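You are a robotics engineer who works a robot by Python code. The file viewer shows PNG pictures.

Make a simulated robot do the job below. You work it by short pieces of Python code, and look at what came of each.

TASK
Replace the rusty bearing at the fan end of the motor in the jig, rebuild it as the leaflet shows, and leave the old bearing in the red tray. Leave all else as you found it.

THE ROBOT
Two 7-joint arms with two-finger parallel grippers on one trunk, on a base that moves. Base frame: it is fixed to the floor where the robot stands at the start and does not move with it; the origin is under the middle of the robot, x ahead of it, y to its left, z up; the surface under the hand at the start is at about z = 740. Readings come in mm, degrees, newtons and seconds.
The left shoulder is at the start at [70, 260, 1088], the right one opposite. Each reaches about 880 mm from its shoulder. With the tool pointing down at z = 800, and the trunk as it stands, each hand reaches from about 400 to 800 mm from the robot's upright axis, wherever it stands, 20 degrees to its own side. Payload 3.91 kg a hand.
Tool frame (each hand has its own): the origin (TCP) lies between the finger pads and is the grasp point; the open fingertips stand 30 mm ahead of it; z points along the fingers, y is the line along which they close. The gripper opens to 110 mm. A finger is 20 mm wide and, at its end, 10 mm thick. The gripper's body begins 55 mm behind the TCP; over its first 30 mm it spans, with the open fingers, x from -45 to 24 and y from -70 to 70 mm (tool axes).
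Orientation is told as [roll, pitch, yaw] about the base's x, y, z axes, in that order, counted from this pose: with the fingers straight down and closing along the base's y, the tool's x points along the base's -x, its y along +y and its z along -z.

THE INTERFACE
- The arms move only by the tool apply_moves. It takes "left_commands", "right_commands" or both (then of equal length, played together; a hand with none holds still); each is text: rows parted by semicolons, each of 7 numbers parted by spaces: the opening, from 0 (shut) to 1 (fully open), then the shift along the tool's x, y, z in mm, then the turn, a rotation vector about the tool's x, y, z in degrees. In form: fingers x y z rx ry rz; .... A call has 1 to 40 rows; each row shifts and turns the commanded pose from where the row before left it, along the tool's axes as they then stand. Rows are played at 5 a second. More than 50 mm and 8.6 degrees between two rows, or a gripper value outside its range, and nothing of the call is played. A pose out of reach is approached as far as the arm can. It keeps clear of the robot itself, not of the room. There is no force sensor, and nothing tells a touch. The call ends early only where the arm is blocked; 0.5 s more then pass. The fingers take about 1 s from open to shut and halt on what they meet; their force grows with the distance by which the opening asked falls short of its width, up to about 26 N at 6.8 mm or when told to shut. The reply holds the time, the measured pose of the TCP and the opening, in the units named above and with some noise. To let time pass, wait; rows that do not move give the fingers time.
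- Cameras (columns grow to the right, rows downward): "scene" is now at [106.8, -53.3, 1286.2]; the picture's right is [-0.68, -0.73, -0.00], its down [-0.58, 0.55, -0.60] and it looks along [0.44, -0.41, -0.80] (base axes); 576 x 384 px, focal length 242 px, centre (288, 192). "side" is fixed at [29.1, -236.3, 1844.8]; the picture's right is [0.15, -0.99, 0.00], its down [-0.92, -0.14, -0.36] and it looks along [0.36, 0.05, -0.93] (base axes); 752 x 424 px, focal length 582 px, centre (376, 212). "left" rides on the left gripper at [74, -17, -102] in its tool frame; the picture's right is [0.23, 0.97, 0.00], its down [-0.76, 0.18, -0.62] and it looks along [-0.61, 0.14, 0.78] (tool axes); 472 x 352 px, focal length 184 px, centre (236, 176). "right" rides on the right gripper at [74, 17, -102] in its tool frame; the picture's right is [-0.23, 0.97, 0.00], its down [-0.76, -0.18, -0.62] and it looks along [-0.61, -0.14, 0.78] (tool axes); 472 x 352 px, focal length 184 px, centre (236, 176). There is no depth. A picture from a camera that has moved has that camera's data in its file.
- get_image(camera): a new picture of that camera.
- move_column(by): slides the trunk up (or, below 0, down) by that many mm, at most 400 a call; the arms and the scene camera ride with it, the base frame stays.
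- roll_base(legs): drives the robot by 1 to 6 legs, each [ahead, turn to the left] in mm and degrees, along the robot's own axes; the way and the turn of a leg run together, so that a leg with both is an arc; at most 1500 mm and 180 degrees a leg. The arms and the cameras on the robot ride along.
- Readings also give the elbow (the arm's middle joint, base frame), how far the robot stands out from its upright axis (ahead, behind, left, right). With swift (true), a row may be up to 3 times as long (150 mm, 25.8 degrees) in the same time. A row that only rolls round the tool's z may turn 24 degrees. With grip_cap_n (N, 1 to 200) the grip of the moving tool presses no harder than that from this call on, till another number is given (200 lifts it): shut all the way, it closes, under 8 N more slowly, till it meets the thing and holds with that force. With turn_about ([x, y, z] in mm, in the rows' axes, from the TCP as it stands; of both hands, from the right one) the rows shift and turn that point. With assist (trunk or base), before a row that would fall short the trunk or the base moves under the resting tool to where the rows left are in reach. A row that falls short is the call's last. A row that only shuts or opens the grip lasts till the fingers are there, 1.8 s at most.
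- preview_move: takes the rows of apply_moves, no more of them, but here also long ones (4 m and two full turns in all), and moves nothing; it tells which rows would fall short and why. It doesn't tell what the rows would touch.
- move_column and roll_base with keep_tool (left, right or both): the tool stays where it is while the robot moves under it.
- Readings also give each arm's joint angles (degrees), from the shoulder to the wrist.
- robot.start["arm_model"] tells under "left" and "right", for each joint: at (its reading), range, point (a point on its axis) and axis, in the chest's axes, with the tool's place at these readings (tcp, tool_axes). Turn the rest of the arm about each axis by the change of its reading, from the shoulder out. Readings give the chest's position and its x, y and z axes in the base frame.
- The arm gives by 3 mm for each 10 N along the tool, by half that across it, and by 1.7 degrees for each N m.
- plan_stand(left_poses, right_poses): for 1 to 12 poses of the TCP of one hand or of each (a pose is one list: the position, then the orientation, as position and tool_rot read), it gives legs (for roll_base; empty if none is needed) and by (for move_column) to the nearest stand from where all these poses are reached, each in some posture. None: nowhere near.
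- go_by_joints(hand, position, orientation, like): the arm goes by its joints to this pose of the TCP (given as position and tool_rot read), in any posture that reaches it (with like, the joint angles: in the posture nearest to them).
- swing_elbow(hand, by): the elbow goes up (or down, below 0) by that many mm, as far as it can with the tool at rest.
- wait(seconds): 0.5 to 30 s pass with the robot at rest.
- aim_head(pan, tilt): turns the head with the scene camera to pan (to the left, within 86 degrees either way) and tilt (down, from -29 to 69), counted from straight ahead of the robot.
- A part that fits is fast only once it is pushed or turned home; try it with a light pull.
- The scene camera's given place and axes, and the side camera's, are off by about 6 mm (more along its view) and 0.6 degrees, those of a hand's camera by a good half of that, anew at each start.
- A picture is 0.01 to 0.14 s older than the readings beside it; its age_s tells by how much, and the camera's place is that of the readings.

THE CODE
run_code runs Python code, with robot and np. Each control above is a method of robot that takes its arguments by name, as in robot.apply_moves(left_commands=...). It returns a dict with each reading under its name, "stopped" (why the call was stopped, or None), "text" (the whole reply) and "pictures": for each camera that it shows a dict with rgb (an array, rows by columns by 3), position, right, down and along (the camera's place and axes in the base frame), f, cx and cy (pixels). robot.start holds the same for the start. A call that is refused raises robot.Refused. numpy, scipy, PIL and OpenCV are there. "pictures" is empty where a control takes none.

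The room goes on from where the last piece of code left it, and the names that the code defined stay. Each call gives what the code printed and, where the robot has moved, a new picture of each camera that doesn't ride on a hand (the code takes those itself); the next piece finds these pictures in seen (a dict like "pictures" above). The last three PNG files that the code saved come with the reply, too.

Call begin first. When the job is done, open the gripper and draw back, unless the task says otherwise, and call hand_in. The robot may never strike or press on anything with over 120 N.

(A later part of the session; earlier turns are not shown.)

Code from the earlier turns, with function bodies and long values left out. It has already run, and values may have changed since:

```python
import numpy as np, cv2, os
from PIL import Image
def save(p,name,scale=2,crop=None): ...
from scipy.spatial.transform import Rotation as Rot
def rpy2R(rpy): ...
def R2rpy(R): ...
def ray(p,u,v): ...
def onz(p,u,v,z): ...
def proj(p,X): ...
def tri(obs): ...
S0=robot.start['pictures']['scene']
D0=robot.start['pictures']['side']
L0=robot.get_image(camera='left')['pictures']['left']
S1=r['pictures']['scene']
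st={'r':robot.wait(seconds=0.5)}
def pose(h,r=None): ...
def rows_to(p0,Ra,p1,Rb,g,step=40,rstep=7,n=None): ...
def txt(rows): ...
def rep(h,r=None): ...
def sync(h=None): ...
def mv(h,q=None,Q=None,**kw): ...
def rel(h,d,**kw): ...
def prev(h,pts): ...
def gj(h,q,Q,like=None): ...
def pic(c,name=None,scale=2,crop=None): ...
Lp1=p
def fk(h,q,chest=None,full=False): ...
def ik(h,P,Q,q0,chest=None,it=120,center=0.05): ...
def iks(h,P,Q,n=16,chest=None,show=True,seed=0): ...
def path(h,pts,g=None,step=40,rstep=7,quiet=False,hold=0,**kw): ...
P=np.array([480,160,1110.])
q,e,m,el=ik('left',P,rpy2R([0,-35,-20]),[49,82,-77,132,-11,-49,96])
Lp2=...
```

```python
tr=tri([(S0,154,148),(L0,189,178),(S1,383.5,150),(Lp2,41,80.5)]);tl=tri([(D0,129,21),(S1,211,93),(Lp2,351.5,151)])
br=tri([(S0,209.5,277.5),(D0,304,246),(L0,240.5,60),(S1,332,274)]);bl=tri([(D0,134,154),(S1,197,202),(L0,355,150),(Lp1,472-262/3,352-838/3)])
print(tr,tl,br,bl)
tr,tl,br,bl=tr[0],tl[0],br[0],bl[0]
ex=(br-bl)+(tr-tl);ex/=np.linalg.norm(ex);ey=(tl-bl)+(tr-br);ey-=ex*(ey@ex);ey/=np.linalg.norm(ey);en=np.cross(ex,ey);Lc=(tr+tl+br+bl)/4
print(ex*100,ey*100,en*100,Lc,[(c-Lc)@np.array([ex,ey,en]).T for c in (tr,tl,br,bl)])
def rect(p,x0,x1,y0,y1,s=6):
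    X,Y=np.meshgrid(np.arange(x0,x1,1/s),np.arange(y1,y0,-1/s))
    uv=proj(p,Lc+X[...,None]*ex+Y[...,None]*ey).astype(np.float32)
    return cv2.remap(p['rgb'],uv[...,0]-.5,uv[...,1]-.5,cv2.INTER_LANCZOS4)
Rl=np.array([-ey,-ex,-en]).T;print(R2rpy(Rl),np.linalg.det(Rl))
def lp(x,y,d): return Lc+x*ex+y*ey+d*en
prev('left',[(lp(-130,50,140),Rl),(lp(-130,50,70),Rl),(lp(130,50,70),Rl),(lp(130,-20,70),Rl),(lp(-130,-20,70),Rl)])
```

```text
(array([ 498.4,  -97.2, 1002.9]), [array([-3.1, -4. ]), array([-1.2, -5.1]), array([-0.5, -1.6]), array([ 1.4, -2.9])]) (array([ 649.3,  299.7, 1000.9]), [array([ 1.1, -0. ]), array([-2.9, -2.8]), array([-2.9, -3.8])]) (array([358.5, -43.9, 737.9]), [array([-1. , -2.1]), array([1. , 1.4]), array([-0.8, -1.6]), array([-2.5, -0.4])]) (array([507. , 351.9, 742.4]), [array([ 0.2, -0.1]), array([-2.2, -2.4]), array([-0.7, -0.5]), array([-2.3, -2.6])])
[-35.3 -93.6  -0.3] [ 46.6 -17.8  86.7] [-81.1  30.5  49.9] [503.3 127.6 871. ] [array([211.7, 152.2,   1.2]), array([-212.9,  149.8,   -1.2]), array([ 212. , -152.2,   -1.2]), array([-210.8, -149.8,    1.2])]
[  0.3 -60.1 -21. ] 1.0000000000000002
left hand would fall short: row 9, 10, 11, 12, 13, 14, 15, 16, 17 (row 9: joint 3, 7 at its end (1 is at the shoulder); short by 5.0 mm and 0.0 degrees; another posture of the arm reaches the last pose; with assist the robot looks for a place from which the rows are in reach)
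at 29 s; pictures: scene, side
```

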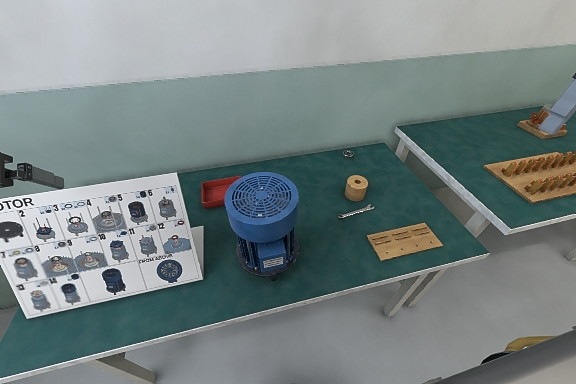

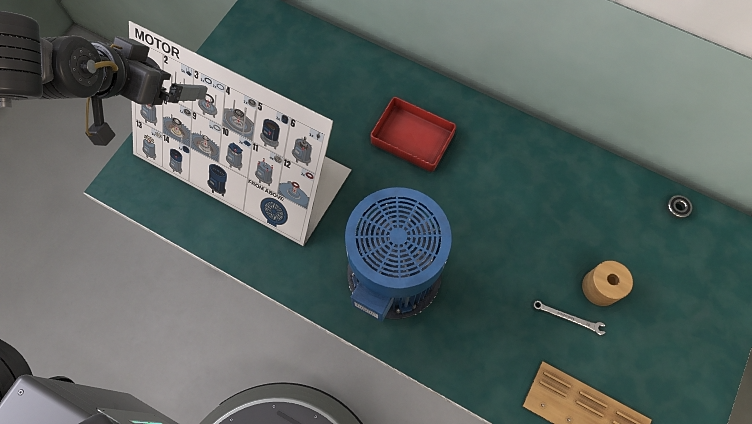

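```python
path('left',[(lp(-120,40,140),Rl),(lp(-120,28,65),Rl)])
pa=pic('left');Image.fromarray(rect(pa,-210,-10,-70,50,7)).save('a.png')
mv('left',lp(-20,28,65),Rl)
pb=pic('left');Image.fromarray(rect(pb,-110,90,-70,50,7)).save('b.png')
mv('left',lp(-120,-55,65),Rl)
pc=pic('left');Image.fromarray(rect(pc,-210,-10,-150,-30,7)).save('c.png')
```

```text
left pos [503.8 252.6 926.9] rot [ -0.2 -60.1 -20.5] w 110.2 j [  97.   83. -126.  124.   -1.  -38.   94.] el [ 199.  548. 1159.] stop None
   err [-2.2 -2.1 -1.2] [-0.2  0.1  0. ]
left pos [469.4 160.6 926.5] rot [ -0.3 -60.  -20.7] w 110.2 j [  92.   70. -123.  132.   -1.  -58.  101.] el [ 265.  495. 1153.] stop None
   err [-1.3 -0.6 -1.3] [-0.3  0.2 -0.3]
left pos [463.8 268.  855.3] rot [ -0.2 -60.  -20.6] w 110.2 j [  76.   82. -124.  123.   24.  -37.   79.] el [ 195.  547. 1129.] stop None
   err [-3.5 -1.5 -0.8] [-0.2  0.2 -0.1]
at 35 s; pictures: scene, side, a.png, b.png, c.png
```

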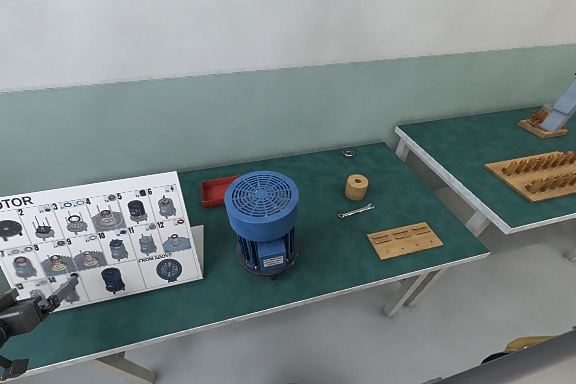

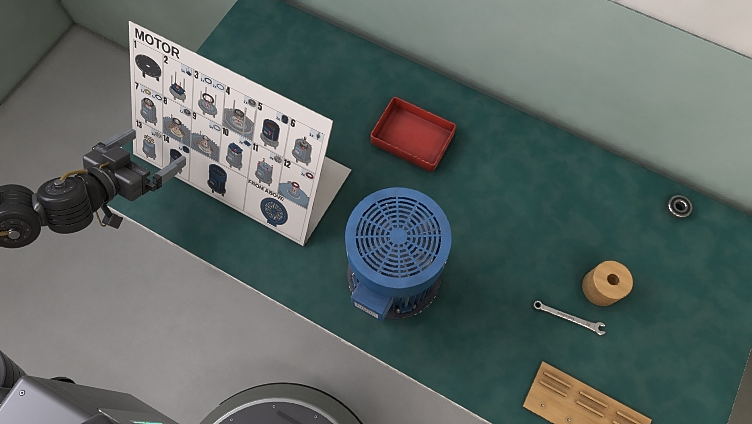

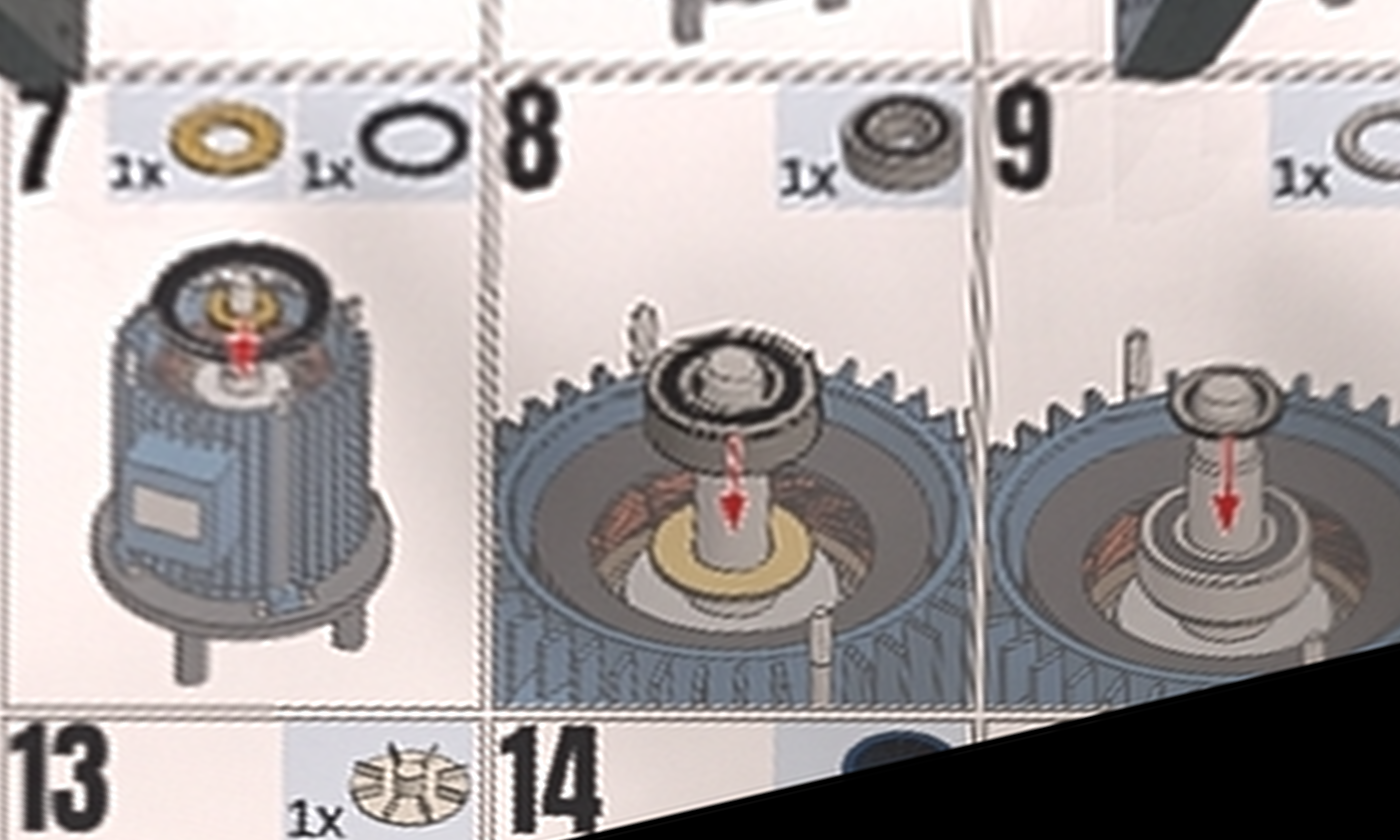

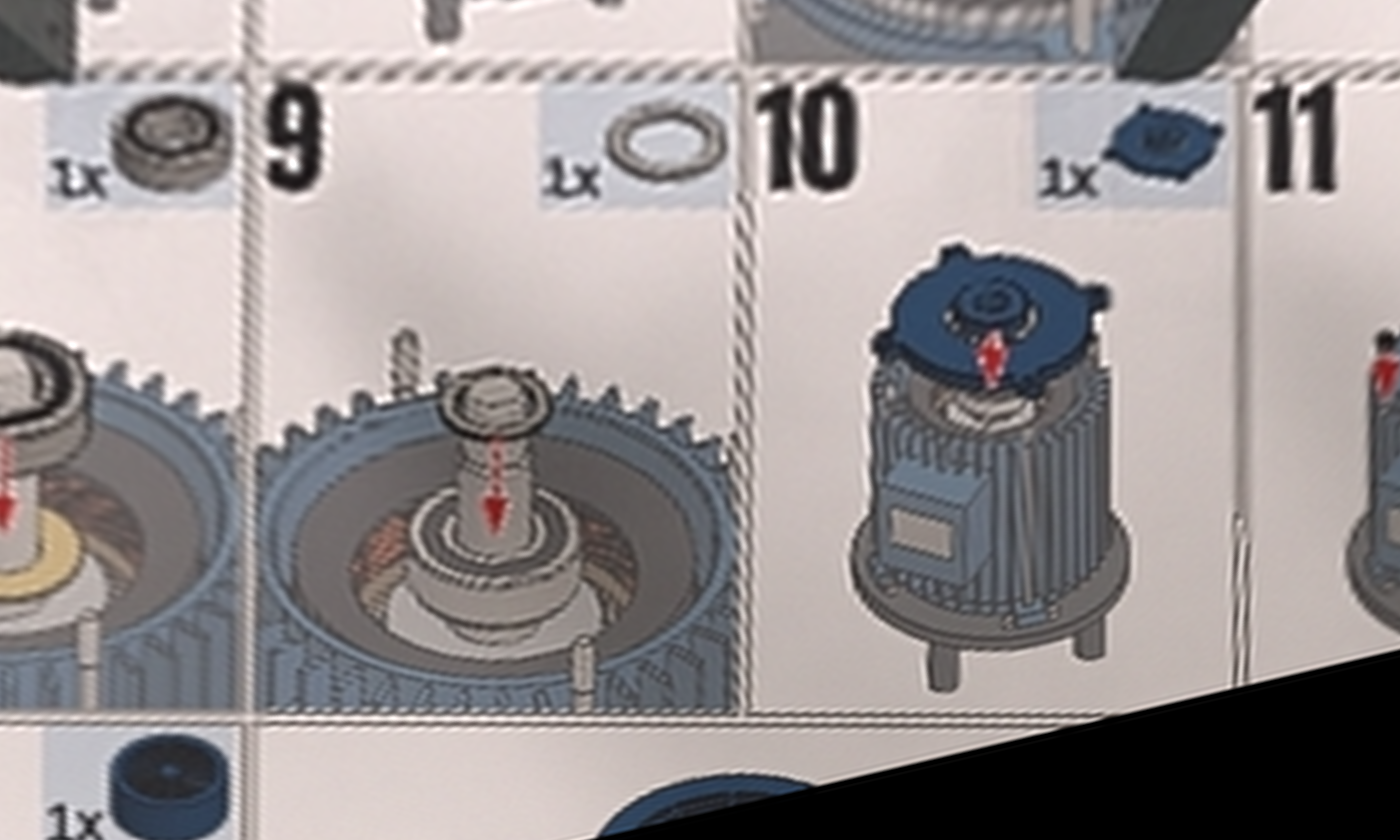

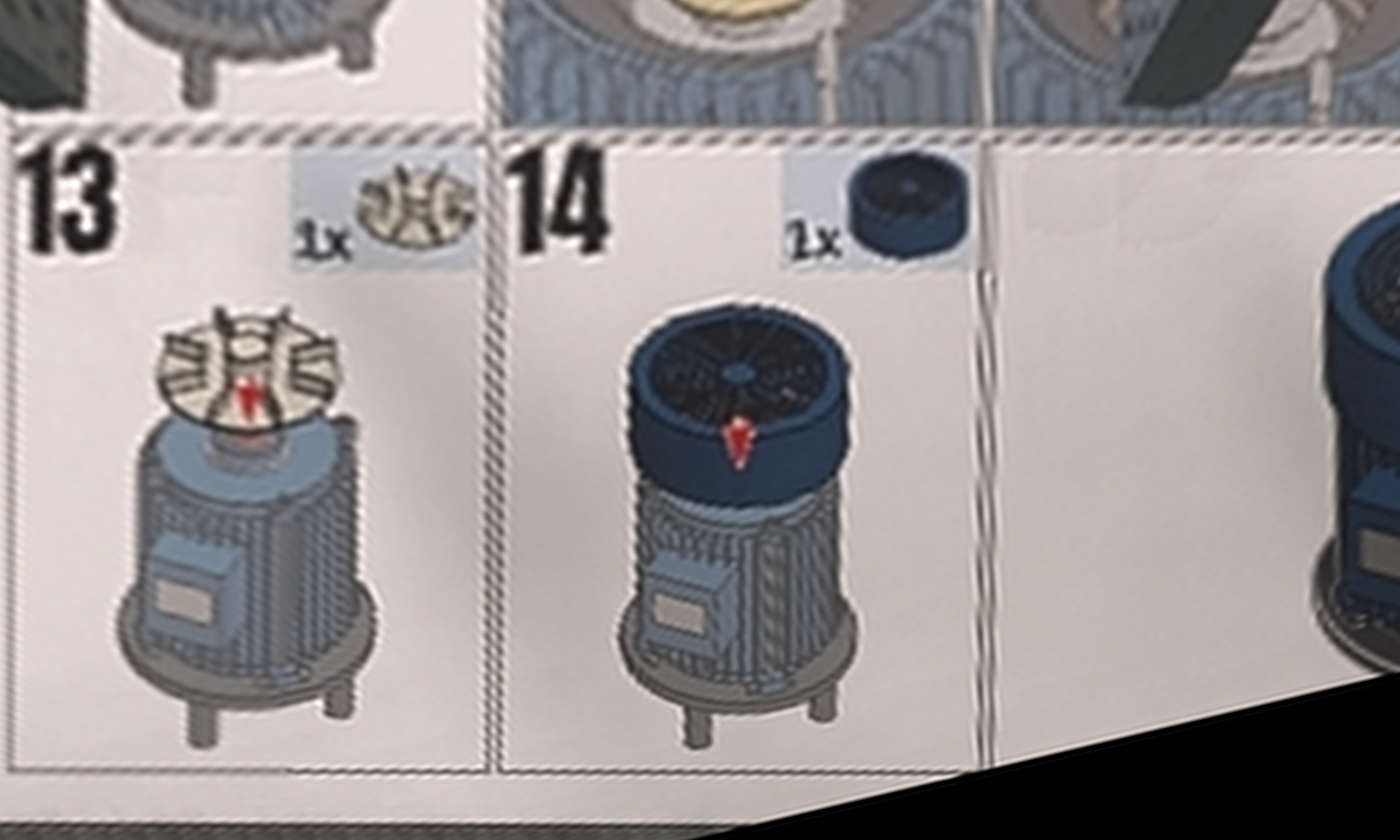

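```python
sync()
path('left',[(lp(-60,28,75),Rl),(lp(110,28,70),Rl)])
pd_=pic('left');Image.fromarray(rect(pd_,10,210,-70,50,7)).save('a.png')
mv('left',lp(70,-45,75),Rl)
pe=pic('left');Image.fromarray(rect(pe,-60,210,-150,-30,5)).save('b.png')
Image.fromarray(rect(Lp2,-210,210,30,150,3.5)).save('c.png')
path('left',[(lp(0,30,120),Rl),(lp(-60,100,130),Rl)])
```

```text
STOPPED None [('left hand out of reach, approached as far as the arm can', 'row 8 (row 8: joint 3, 7 at its end (1 is at the shoulder); short by 34.0 mm and 0.0 degrees)')]
left pos [433.6  75.2 925.2] rot [  0.4 -60.  -21.3] w 110.2 j [ 111.   31. -146.  136.  -37.  -76.  172.] el [ 370.  282. 1264.] stop None
Traceback (most recent call last):
  File "code13", line 3, in <module>
    path('left',[(lp(-60,28,75),Rl),(lp(110,28,70),Rl)])
    ~~~~^^^^^^^^^^^^^^^^^^^^^^^^^^^^^^^^^^^^^^^^^^^^^^^^
  File "code6", line 41, in path
    print('STOPPED',r['stopped'],[(k,r[k]) for k in bad]);rep(h);sync(h);raise RuntimeError('move ended early')
                                                                         ^^^^^^^^^^^^^^^^^^^^^^^^^^^^^^^^^^^^^^
RuntimeError: move ended early
at 38 s; pictures: scene, side
```

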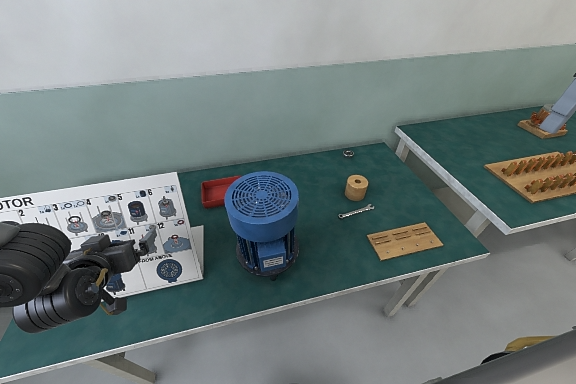

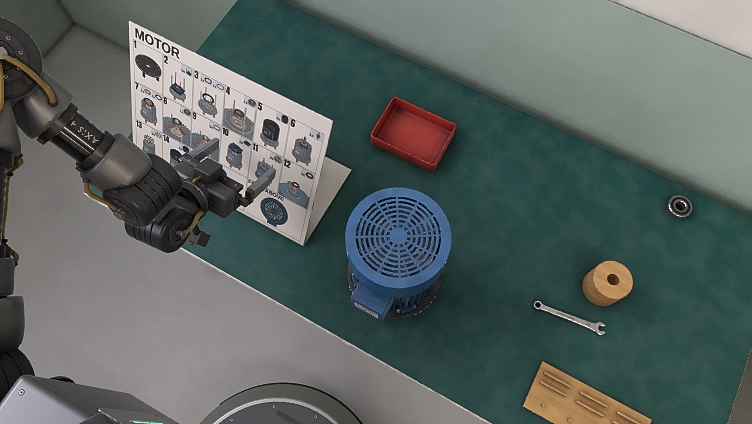

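```python
pd_=pic('left');Image.fromarray(rect(pd_,10,210,-70,50,7)).save('a.png')
Image.fromarray(rect(Lp1,-60,210,-150,-30,5)).save('b.png')
Image.fromarray(rect(Lp2,-210,210,30,150,3.5)).save('c.png')
sync()
path('left',[(lp(0,30,110),Rl),(lp(-100,100,130),Rl)])
```

```text
left pos [ 478.6  240.3 1025.5] rot [ -0.3 -60.2 -20.6] w 110.2 j [ 82.  86. -80. 134. -42. -38. 119.] el [ 185.  557. 1162.] stop None
   err [-1.1 -2.7  2.7] [-0.3  0.  -0.2]
at 40 s; pictures: scene, side, a.png, b.png, c.png
```

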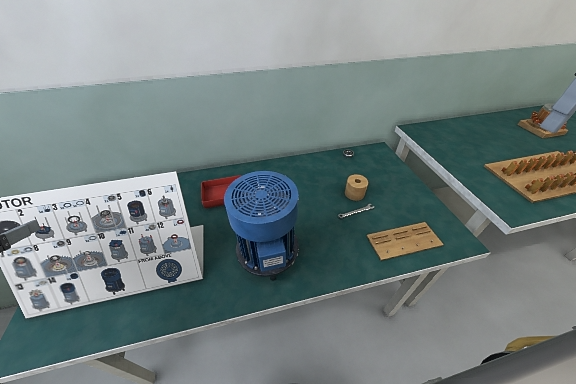

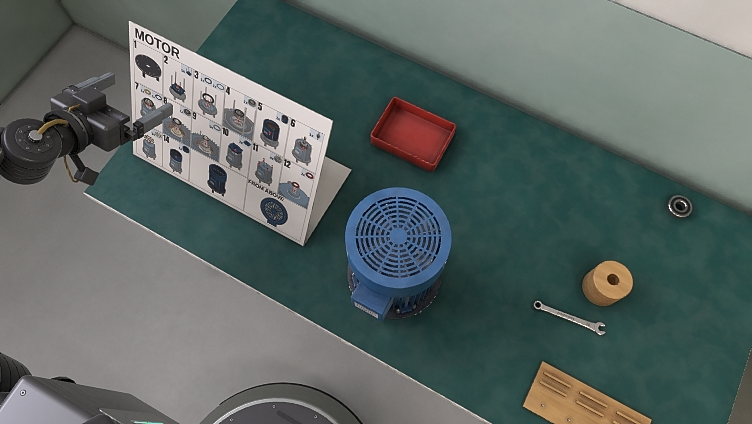

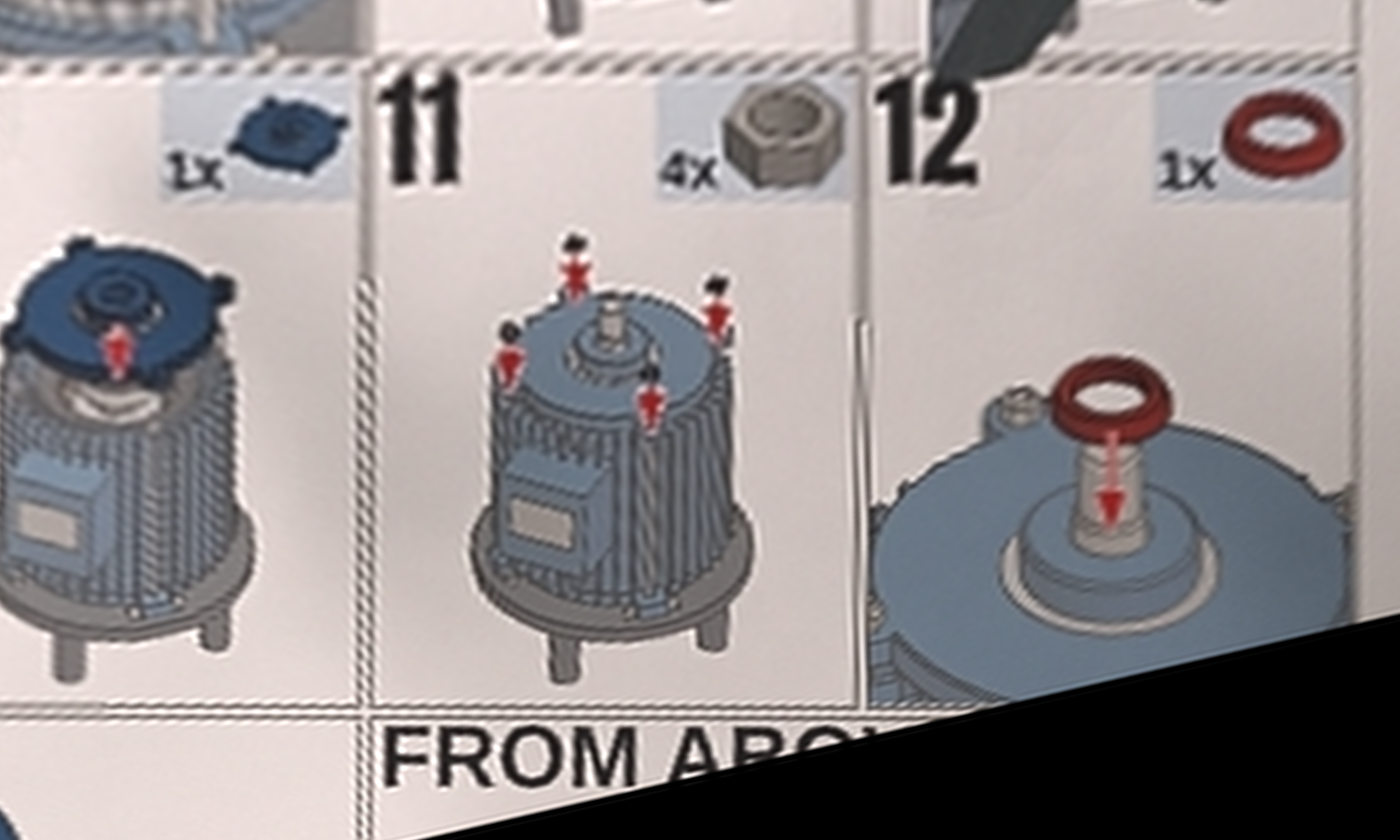

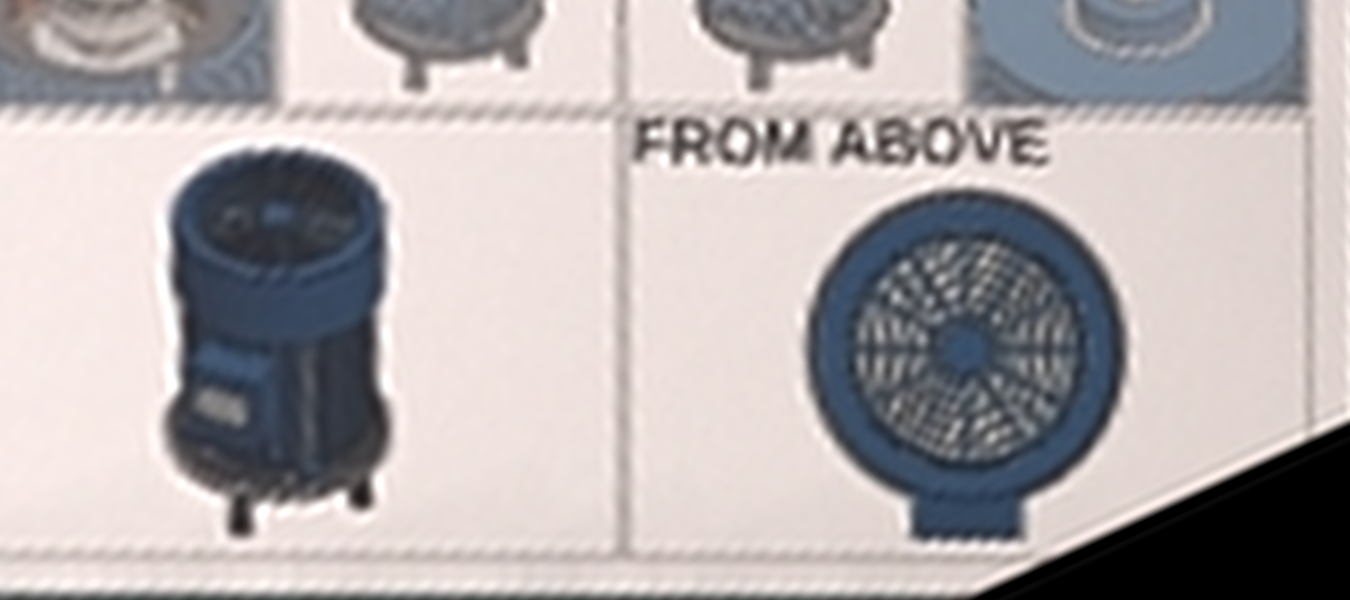

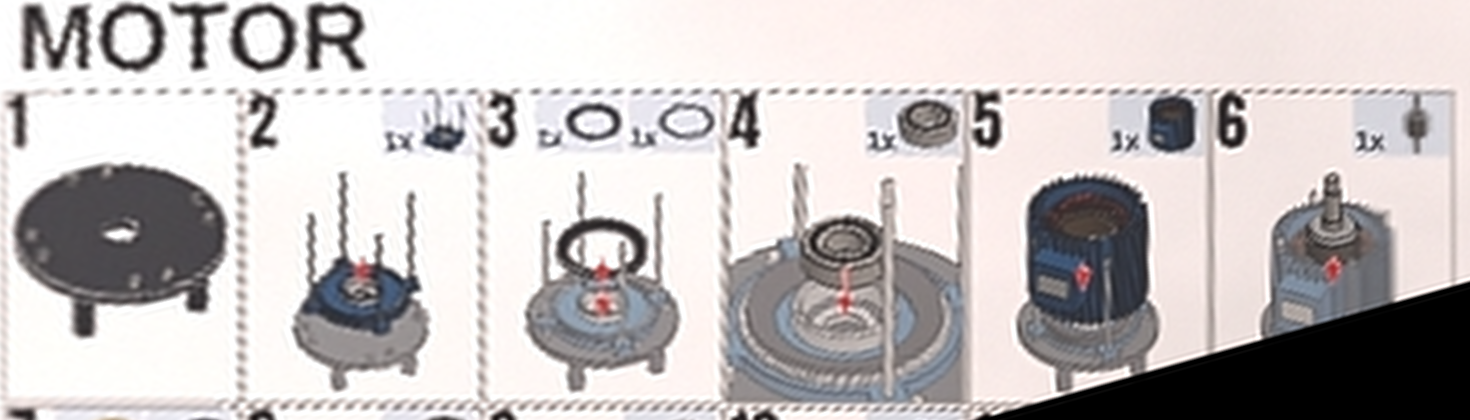

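```python
st['r']=robot.wait(seconds=.5);sync()
S2=pic('scene');D2=pic('side')
for uv in [(367,235),(424,222),(443,245),(381,260)]: print(onz(S2,*uv,748))
print(onz(D2,542,362,748),onz(D2,524,407,748))
rep('right')
for P in ([200,-600,950],[320,-230,1100]):
  for yaw in (-20,70,160,-110):
    print(P,yaw);iks('right',P,[0,0,yaw],n=10)
```

```text
[ 191.8 -517.4  748. ]
[ 121.3 -708.8  748. ]
[  36.9 -677.7  748. ]
[ 109.6 -485.1  748. ]
[ 203.5 -518.3  748. ] [ 119.9 -490.2  748. ]
right pos [  -0.2 -616.1 1221.9] rot [  0.    0.  -19.6] w 110.0 j [  2. 143.   0. 103. -76.  52. 109.] el [-226. -490. 1468.] stop None
[200, -600, 950] -20
   [-53. 137.  30.  95. -56.  23. 136.] margin 10 elbow [ -21. -583. 1319.]
   [ 114.   51. -121.   92.  -78.   14.  128.] margin 6 elbow [ -35. -613. 1254.]
   [ 106.   -8.  107.   92.   75.   16. -172.] margin 0 elbow [ 185. -366. 1263.]
[200, -600, 950] 70
   [113.  -6. 119.  94.  62.  21.  93.] margin 17 elbow [ 170. -375. 1301.]
   [-51. 139.  26.  96. -52.  25.  47.] margin 8 elbow [ -17. -577. 1327.]
   [ 115.   51. -122.   92.  -77.   15.   38.] margin 7 elbow [ -34. -612. 1257.]
[200, -600, 950] 160
   [113.  -6. 118.  94.  63.  21.   3.] margin 17 elbow [ 171. -375. 1300.]
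   [-51. 139.  26.  96. -52.  25. -43.] margin 8 elbow [ -17. -577. 1327.]
   [ 115.   51. -122.   92.  -77.   15.  -52.] margin 7 elbow [ -34. -612. 1257.]
[200, -600, 950] -110
   [113.  -6. 118.  94.  63.  21. -87.] margin 17 elbow [ 171. -374. 1298.]
   [ 116.   51. -125.   92.  -75.   16. -141.] margin 9 elbow [ -34. -610. 1263.]
   [ -50.  140.   23.   96.  -48.   26. -131.] margin 7 elbow [ -14. -570. 1336.]
[320, -230, 1100] -20
   [ 141.   -1. -136.   95.  -39.   47. -172.] margin 0 elbow [  83. -326. 1444.]
   [ 126.    6. -108.   89.  -77.   36.  172.] margin 0 elbow [ 124. -382. 1379.]
[320, -230, 1100] 70
   [ 130.    5. -116.   91.  -67.   40.   86.] margin 17 elbow [ 113. -371. 1399.]
[320, -230, 1100] 160
   [ 130.    5. -116.   91.  -67.   40.   -4.] margin 17 elbow [ 112. -370. 1400.]
[320, -230, 1100] -110
   [ 131.    4. -117.   91.  -66.   40.  -94.] margin 18 elbow [ 112. -370. 1401.]
at 41 s; pictures: scene, side
```

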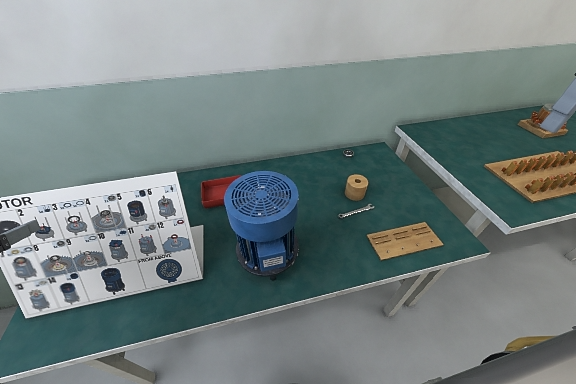

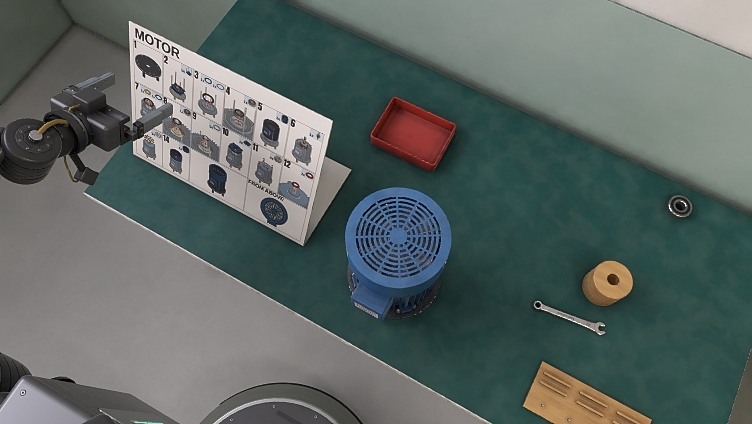

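```python
c0,C0=np.array(st['r']['chest position']),np.array(st['r']['chest axes']).T
for dz in (0,130,250):
  for P in ([200,-600,780],[320,-230,950],[320,-230,1080],[360,-625,830]):
    print(dz,P);iks('right',P,[0,0,120],n=10,chest=(c0+[0,0,dz],C0))
```

```text
0 [200, -600, 780]
   [ 89.  -5. 116.  83.  64.   2.  52.] margin 18 elbow [ 192. -388. 1147.]
   [  84.   51. -106.   82.  -69.   -1.  -18.] margin 15 elbow [ -18. -616. 1131.]
0 [320, -230, 950]
   [ 111.    6. -114.   95.  -66.   19.   39.] margin 18 elbow [ 165. -398. 1292.]
0 [320, -230, 1080]
   [ 128.    5. -116.   92.  -66.   37.   37.] margin 18 elbow [ 120. -376. 1388.]
0 [360, -625, 830]
   [ 68.  19.   6.  20. -60. -88. -99.] margin 18 elbow [ 110. -504. 1058.]
   [  89.   16. -145.   26.  -57.   47.  -25.] margin 2 elbow [ 150. -474. 1135.]
130 [200, -600, 780]
   [  28.   12.   31.   63.  -59.  -95. -114.] margin 20 elbow [ -19. -424.  982.]
   [ 69.  -3. 106.  61.  65. -11.  72.] margin 19 elbow [ 159. -394. 1149.]
   [ 57.  44. -80.  60. -67. -13. -38.] margin 17 elbow [ -13. -579. 1141.]
130 [320, -230, 950]
   [  94.    5. -114.   89.  -67.    4.   34.] margin 17 elbow [ 187. -402. 1306.]
130 [320, -230, 1080]
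   [ 111.    6. -114.   95.  -66.   19.   39.] margin 18 elbow [ 165. -398. 1422.]
130 [360, -625, 830]
250 [200, -600, 780]
   [  35.   24.  -11.   26.  -44.  -51. -107.] margin 24 elbow [  -3. -482. 1148.]
   [  53.   24. -104.   21.  -47.   12.  -44.] margin 19 elbow [  53. -484. 1194.]
   [ 55.  14. 126.  17.  49.  10.  84.] margin 15 elbow [  62. -470. 1191.]
250 [320, -230, 950]
   [  75.    4. -108.   73.  -68.   -8.   19.] margin 16 elbow [ 176. -389. 1309.]
   [  22.  -10.  -22.   82.   -1. -106. -115.] margin 9 elbow [  15. -254. 1083.]
250 [320, -230, 1080]
   [  95.    5. -114.   89.  -67.    5.   34.] margin 17 elbow [ 186. -403. 1435.]
250 [360, -625, 830]
at 41 s; pictures: none, as the robot has not moved
```

```python
P=np.array([200,-560,1080.])
q,e,m,el=ik('right',P,rpy2R([0,0,160]),[115,51,-122,92,-77,15,-52]);print(q,e,m,el)
gj('right',P,[0,0,160],like=q)
mv('right',[130,-600,900],[0,0,160])
Ra=pic('right','a.png',3)
```

```text
[ 134.9   43.8 -130.9   95.6  -80.5   29.9  -46.7] 3.9869816540974866e-06 3.5362950158658606 [ -43.7 -572.7 1355.1]
right pos [ 199.7 -559.8 1079.8] rot [  0.2   0.  159.9] w 110.0 j [ 135.   44. -131.   96.  -80.   30.  -46.] el [ -46. -571. 1358.] stop None
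right pos [ 130.6 -600.3  899.9] rot [ -0.3   0.1 160. ] w 110.0 j [ 116.   61. -130.  105.  -70.    8.  -48.] el [ -92. -633. 1238.] stop None
   err [ 0.6 -0.3 -0.1] [ 0.2 -0.2  0. ]
at 48 s; pictures: scene, side, a.png
```

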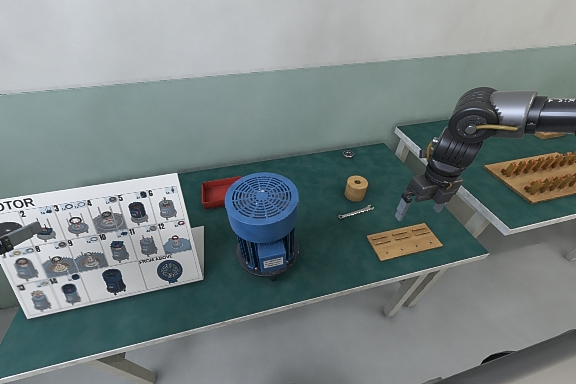

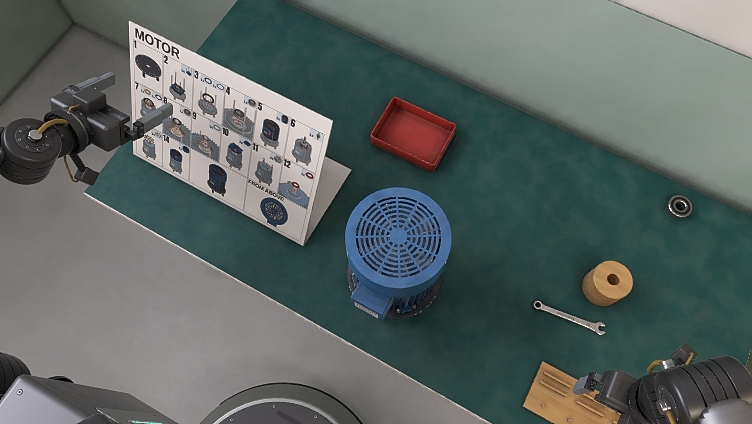

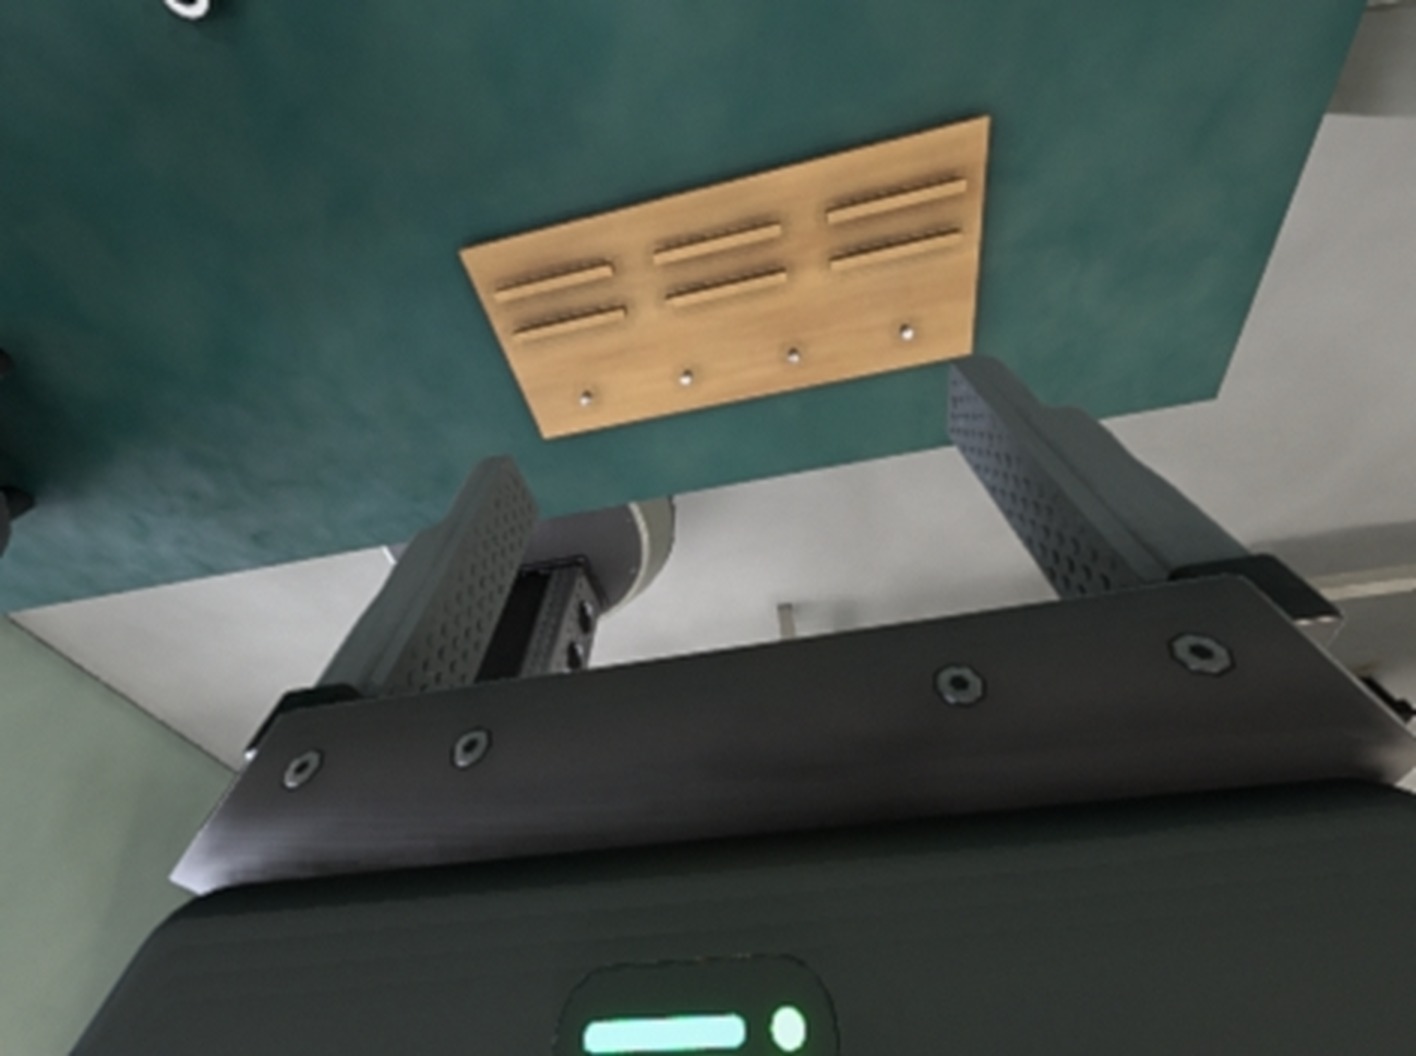

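```python
def Rt(yaw,tx=0,ty=0): return rpy2R([0,0,yaw])@Rot.from_rotvec([tx,ty,0],degrees=True).as_matrix()
Bc=np.array([115,-597,748.])
views=[Ra]
def lookpose(T,R,d,xo=30): return np.array(T)-R@np.array([xo,0,d])
sync()
for yaw,tx,ty,d in [(160,0,0,100),(160,0,25,110),(160,0,-20,110),(110,0,0,110),(60,0,0,110),(60,20,0,120),(20,0,0,120),(100,-20,0,130),(160,20,0,120),(220,0,0,110),(270,0,0,120),(200,0,0,130)]:
    R=Rt(yaw,tx,ty)
    try:
        mv('right',lookpose(Bc,R,d,25),R,quiet=True)
    except RuntimeError: pass
    st['r']=robot.wait(seconds=.5)
    views.append(pic('right'));sync('right')
rep('right')
ims=[v['rgb'][:220] for v in views[1:]]
Image.fromarray(np.vstack([np.hstack(ims[i:i+3]) for i in range(0,12,3)])).save('a.png')
```

```text
right pos [  91.4 -606.6  879.3] rot [   0.1    0.1 -159.8] w 110.0 j [ 111.   68. -124.  109.  -73.    3.  -91.] el [-134. -644. 1213.] stop None
at 79 s; pictures: scene, side, a.png
```

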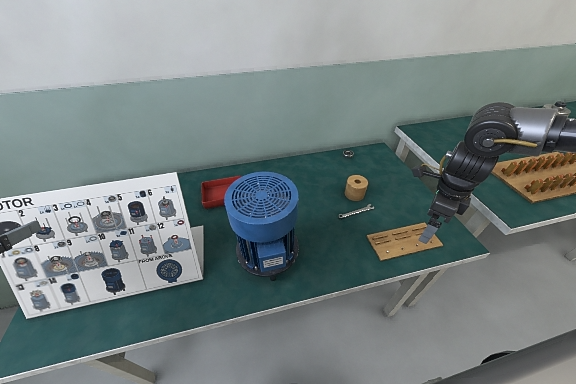

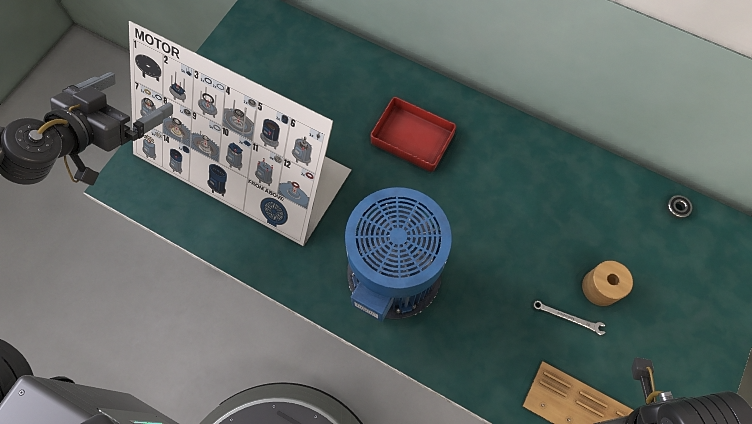

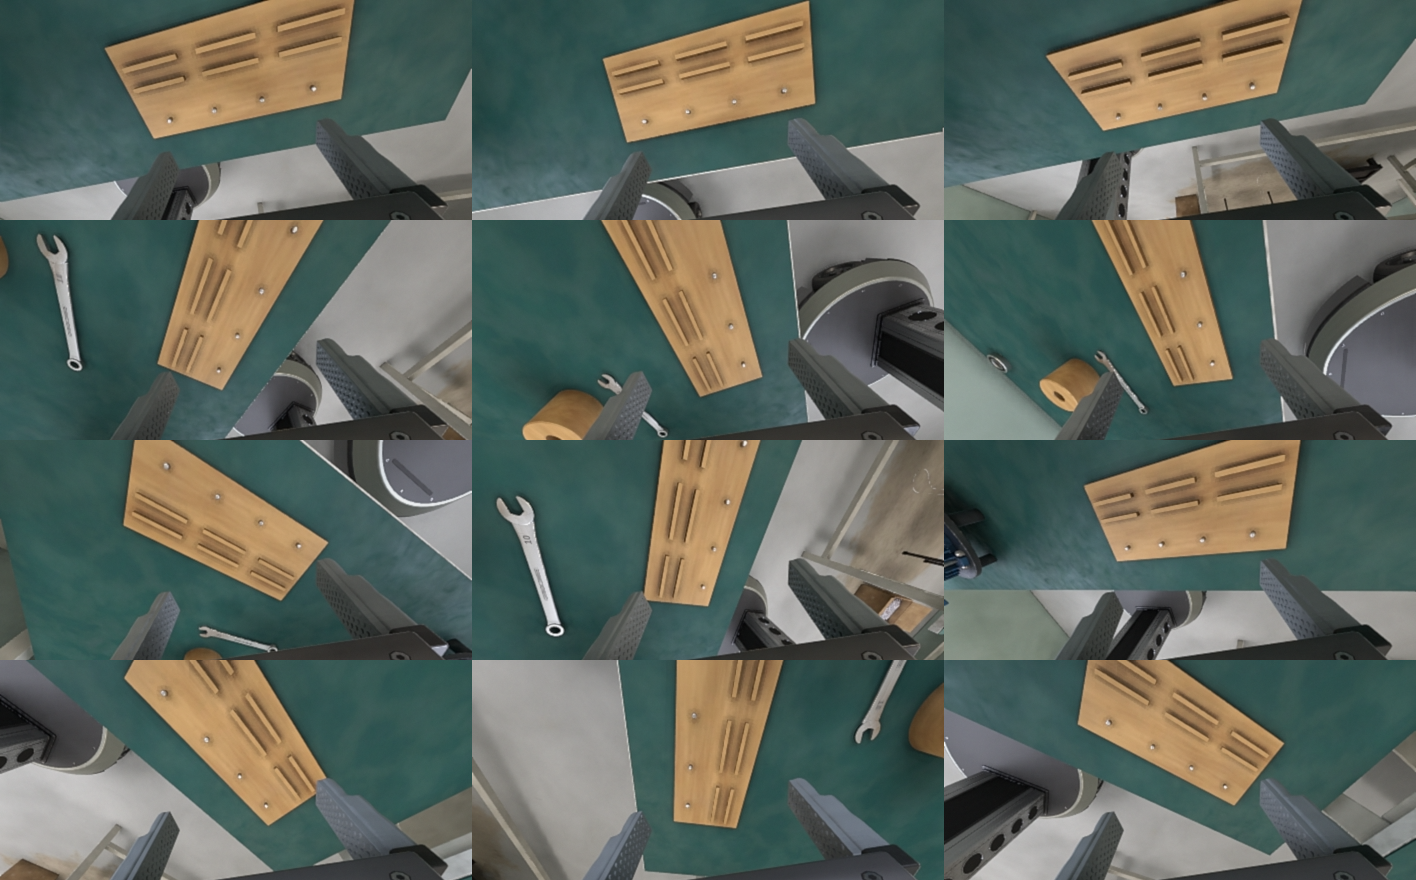

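```python
from scipy.optimize import least_squares
from scipy.ndimage import map_coordinates, gaussian_filter
def corr(p,d):
    C=np.array([p['right'],p['down'],p['along']],float).T
    U,_,Vt=np.linalg.svd(C);C=U@Vt
    C2=C@Rot.from_rotvec(d[3:6],degrees=True).as_matrix()
    q=dict(p);q['position']=np.array(p['position'],float)+C@d[:3];q['right'],q['down'],q['along']=C2.T
    if len(d)>6: q['f']=p['f']*(1+d[6]/100)
    return q
def samp(img,uv): return map_coordinates(img,[uv[...,1]-.5,uv[...,0]-.5],order=1,mode='nearest')
def rectc(b):
    x,y,z,a,w,h=b;e1=np.array([np.cos(np.radians(a)),np.sin(np.radians(a)),0]);e2=np.array([-e1[1],e1[0],0])
    return np.array([[x,y,z]+i*w/2*e1+j*h/2*e2 for i,j in [(1,1),(-1,1),(-1,-1),(1,-1)]])
def edgepts(p,b,rng):
    img=p['rgb'][...,0].astype(float)-0.5*p['rgb'][...,2];cs=rectc(b);out=[]
    for k in range(4):
        A,B=cs[k],cs[(k+1)%4];t=np.linspace(.12,.88,14)[:,None]
        uv=proj(p,A+t*(B-A));dd=uv[-1]-uv[0];dd/=np.linalg.norm(dd);n=np.array([dd[1],-dd[0]])
        if n@(uv[7]-proj(p,cs.mean(0)))<0:n=-n
        s=np.arange(-rng,rng+.01,.25)
        for u in uv:
            if not(8<u[0]<464 and 8<u[1]<200):continue
            v=np.mean([samp(img,u+s[:,None]*n+dd*o) for o in (-1,0,1)],0)
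            hi,lo=v[:4].mean(),v[-4:].mean()
            if hi<90 or lo>25: continue
            g=-np.gradient(v);i=g.argmax();w=np.clip(g-0.4*g[i],0,None)*(abs(s-s[i])<2)
            out.append((k,*(u+n*(w@s)/w.sum())))
    return np.array(out)
print([onz(Ra,u/3,v/3,748) for u,v in [(461,252),(989,116),(972,355),(544,438)]])
b=np.array([115,-597,748,-20,90,205.]);d=np.zeros(7)
def resid(x,E,vs):
    cs=rectc(x[:6]);r=[]
    for p,e in zip(vs,E):
        if len(e)==0: continue
        uv=proj(corr(p,x[6:]),cs);k=e[:,0].astype(int);A=uv[k];D=uv[(k+1)%4]-A;D/=np.linalg.norm(D,axis=1)[:,None]
        w=e[:,1:]-A;r.append(D[:,0]*w[:,1]-D[:,1]*w[:,0])
    return np.r_[np.concatenate(r),x[6:9]/10,x[9:12],x[12]]
for rng in (12,7,4,4):
    E=[edgepts(corr(p,d),b,rng) for p in views]
    s=least_squares(resid,np.r_[b,d],args=(E,views),loss='soft_l1',f_scale=.5);b,d=s.x[:6],s.x[6:]
    print([len(e) for e in E],np.round(s.x,2).tolist(),np.sqrt(np.mean(s.fun**2)))
cov=np.linalg.inv(s.jac.T@s.jac);print(np.round(np.sqrt(np.diag(cov))*.3,2).tolist())
print({k:v for k,v in Ra.items() if k!='rgb'})
```

```text
[array([ 203.8, -524.6,  748. ]), array([ 128.7, -724.2,  748. ]), array([  41.8, -692.1,  748. ]), array([ 119. , -491.6,  748. ])]
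[33, 29, 27, 28, 31, 40, 36, 44, 34, 24, 20, 15, 30] [124.45, -602.8, 745.67, -20.93, 91.33, 212.61, -3.39, 3.18, 6.82, 0.81, -0.24, 0.01, -0.07] 0.9245799987831468
[55, 48, 56, 49, 35, 39, 39, 49, 38, 50, 35, 39, 44] [124.73, -602.77, 746.2, -20.38, 90.37, 210.41, -5.59, 0.26, 7.12, 0.31, 0.36, -0.27, 0.32] 0.43878846847300257
[55, 48, 56, 49, 37, 39, 39, 51, 38, 50, 35, 39, 45] [124.72, -602.79, 746.2, -20.38, 90.35, 210.35, -5.64, 0.27, 7.14, 0.32, 0.37, -0.26, 0.34] 0.4375974330739839
[55, 48, 56, 49, 37, 39, 39, 51, 38, 50, 35, 39, 45] [124.72, -602.79, 746.2, -20.38, 90.35, 210.35, -5.64, 0.27, 7.14, 0.32, 0.37, -0.26, 0.33] 0.4376054989611724
[0.04, 0.05, 0.11, 0.11, 0.23, 0.54, 0.27, 0.33, 0.47, 0.06, 0.07, 0.09, 0.2]
{'position': array([ 192. , -643. , 1003.2]), 'right': array([-0.5, -0.8, -0. ]), 'down': array([-0.7,  0.4,  0.6]), 'along': array([-0.5,  0.3, -0.8]), 'f': 184.5, 'cx': 236.0, 'cy': 176.0, 'age_s': 0.028}
at 79 s; pictures: none, as the robot has not moved
```

```python
dR=d.copy()
ps=[robot.get_image(camera='right') for i in range(6)]
for r in ps: p=r['pictures']['right'];print(p['position'].tolist(),p['along'].tolist(),p['right'].tolist(),r.keys())
for i in range(6): r=robot.wait(seconds=.5);print(r['right_position'],r['right_tool_rot'],r['right_width'],r['time_s'])
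```

```text
[166.6, -598.1, 981.7] [-0.6162, -0.0764, -0.7839] [0.1234, -0.9924, -0.0003] dict_keys(['stopped', 'text', 'taken', 'pictures'])
[166.6, -598.1, 981.7] [-0.6162, -0.0764, -0.7839] [0.1234, -0.9924, -0.0003] dict_keys(['stopped', 'text', 'taken', 'pictures'])
[166.6, -598.1, 981.7] [-0.6162, -0.0764, -0.7839] [0.1234, -0.9924, -0.0003] dict_keys(['stopped', 'text', 'taken', 'pictures'])
[166.6, -598.1, 981.7] [-0.6162, -0.0764, -0.7839] [0.1234, -0.9924, -0.0003] dict_keys(['stopped', 'text', 'taken', 'pictures'])
[166.6, -598.1, 981.7] [-0.6162, -0.0764, -0.7839] [0.1234, -0.9924, -0.0003] dict_keys(['stopped', 'text', 'taken', 'pictures'])
[166.6, -598.1, 981.7] [-0.6162, -0.0764, -0.7839] [0.1234, -0.9924, -0.0003] dict_keys(['stopped', 'text', 'taken', 'pictures'])
[91.5, -606.6, 879.1] [0.0, 0.1, -159.7] 110.0 79.4
[91.5, -606.6, 879.1] [0.0, 0.1, -159.7] 110.0 79.9
[91.5, -606.6, 879.1] [0.0, 0.1, -159.7] 110.0 80.4
[91.5, -606.6, 879.1] [0.0, 0.1, -159.7] 110.0 80.9
[91.5, -606.6, 879.1] [0.0, 0.1, -159.7] 110.0 81.4
[91.5, -606.6, 879.1] [0.0, 0.1, -159.7] 110.0 81.9
at 82 s; pictures: scene, side
```

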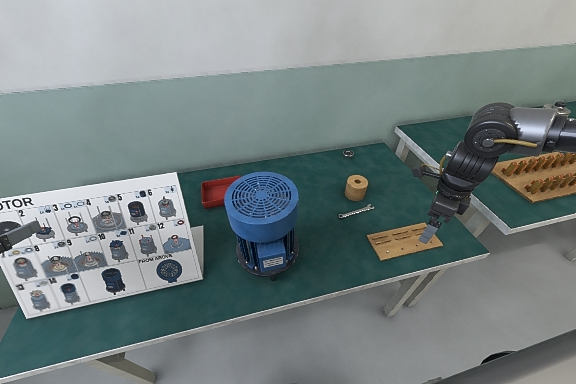

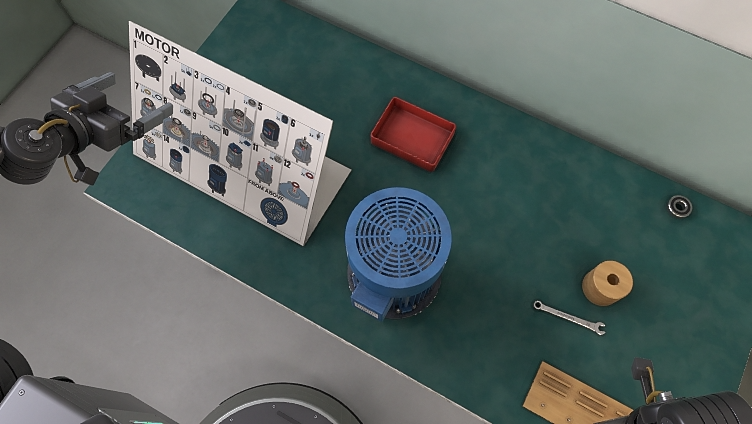

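```python
sync()
mv('right',[110,-597,850],Rt(160))
log=[]
for i in range(8):
    rel('right',[0,0,3 if i%2 else -3],quiet=True);st['r']=robot.wait(seconds=.5)
    p=pic('right');P,Q=pose('right');C=np.array([p['right'],p['down'],p['along']]).T
    log.append((P,Q,p['position'],C))
    print(P,st['r']['right_tool_rot'],p['position'],np.round(C[:,2],4).tolist(),Q.T@(p['position']-P),st['r']['chest position'])
np.set_printoptions(precision=2)
print(np.mean([Q.T@(c-P) for P,Q,c,C in log],0),np.round(np.mean([Q.T@C for P,Q,c,C in log],0),4).tolist())
save(p,'a.png',4,(80,0,400,170))
```

```text
right pos [ 110.5 -594.3  849.3] rot [  0.   -0.1 159.9] w 110.0 j [ 104.   64. -123.  106.  -70.    1.  -49.] el [-104. -639. 1198.] stop None
   err [ 0.5  2.7 -0.7] [ 0.   0.1 -0.1]
[ 110.6 -596.5  846.8] [0.0, -0.1, 159.9] [ 174.6 -638.7  949.3] [-0.523, 0.3434, -0.7801] [  74.4   17.6 -102.6] [-146.2, 0.7, 1166.3]
[ 110.3 -596.2  849.7] [0.0, -0.1, 160.0] [ 173.6 -638.2  952.3] [-0.5231, 0.3419, -0.7807] [  73.7   17.8 -102.7] [-147.3, 0.7, 1170.1]
[ 110.8 -596.9  846.3] [0.0, -0.1, 160.0] [ 173.  -638.2  949.4] [-0.5231, 0.3406, -0.7812] [  72.4   17.5 -103.2] [-147.3, 0.6, 1170.1]
[ 109.7 -596.8  850.1] [0.0, -0.1, 159.9] [ 174.3 -639.1  951.4] [-0.5231, 0.3408, -0.7811] [  75.    17.5 -101.4] [-147.3, 0.6, 1170.1]
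[ 110.5 -595.9  847. ] [0.0, -0.1, 160.0] [ 174.1 -638.6  948.4] [-0.5227, 0.3424, -0.7807] [  74.2   18.4 -101.5] [-147.3, 0.6, 1170.1]
[ 110.3 -596.4  849.2] [0.0, -0.1, 159.9] [ 175.1 -638.2  950.7] [-0.5234, 0.3411, -0.7808] [  75.    17.  -101.6] [-147.3, 0.7, 1170.1]
[ 110.8 -595.4  846.9] [0.0, -0.1, 160.0] [ 174.5 -638.9  948.7] [-0.5244, 0.3409, -0.7802] [  74.6   19.1 -101.9] [-147.3, 0.6, 1170.1]
[ 111.3 -595.5  848.9] [0.0, -0.1, 159.9] [ 173.8 -638.1  950.2] [-0.5228, 0.3438, -0.7801] [  73.2   18.5 -101.4] [-147.3, 0.7, 1170.1]
[  74.06   17.94 -102.07] [[-0.2274, -0.7612, -0.6073], [0.9738, -0.1778, -0.1418], [-0.0001, -0.6237, 0.7817]]
at 92 s; pictures: scene, side, a.png
```

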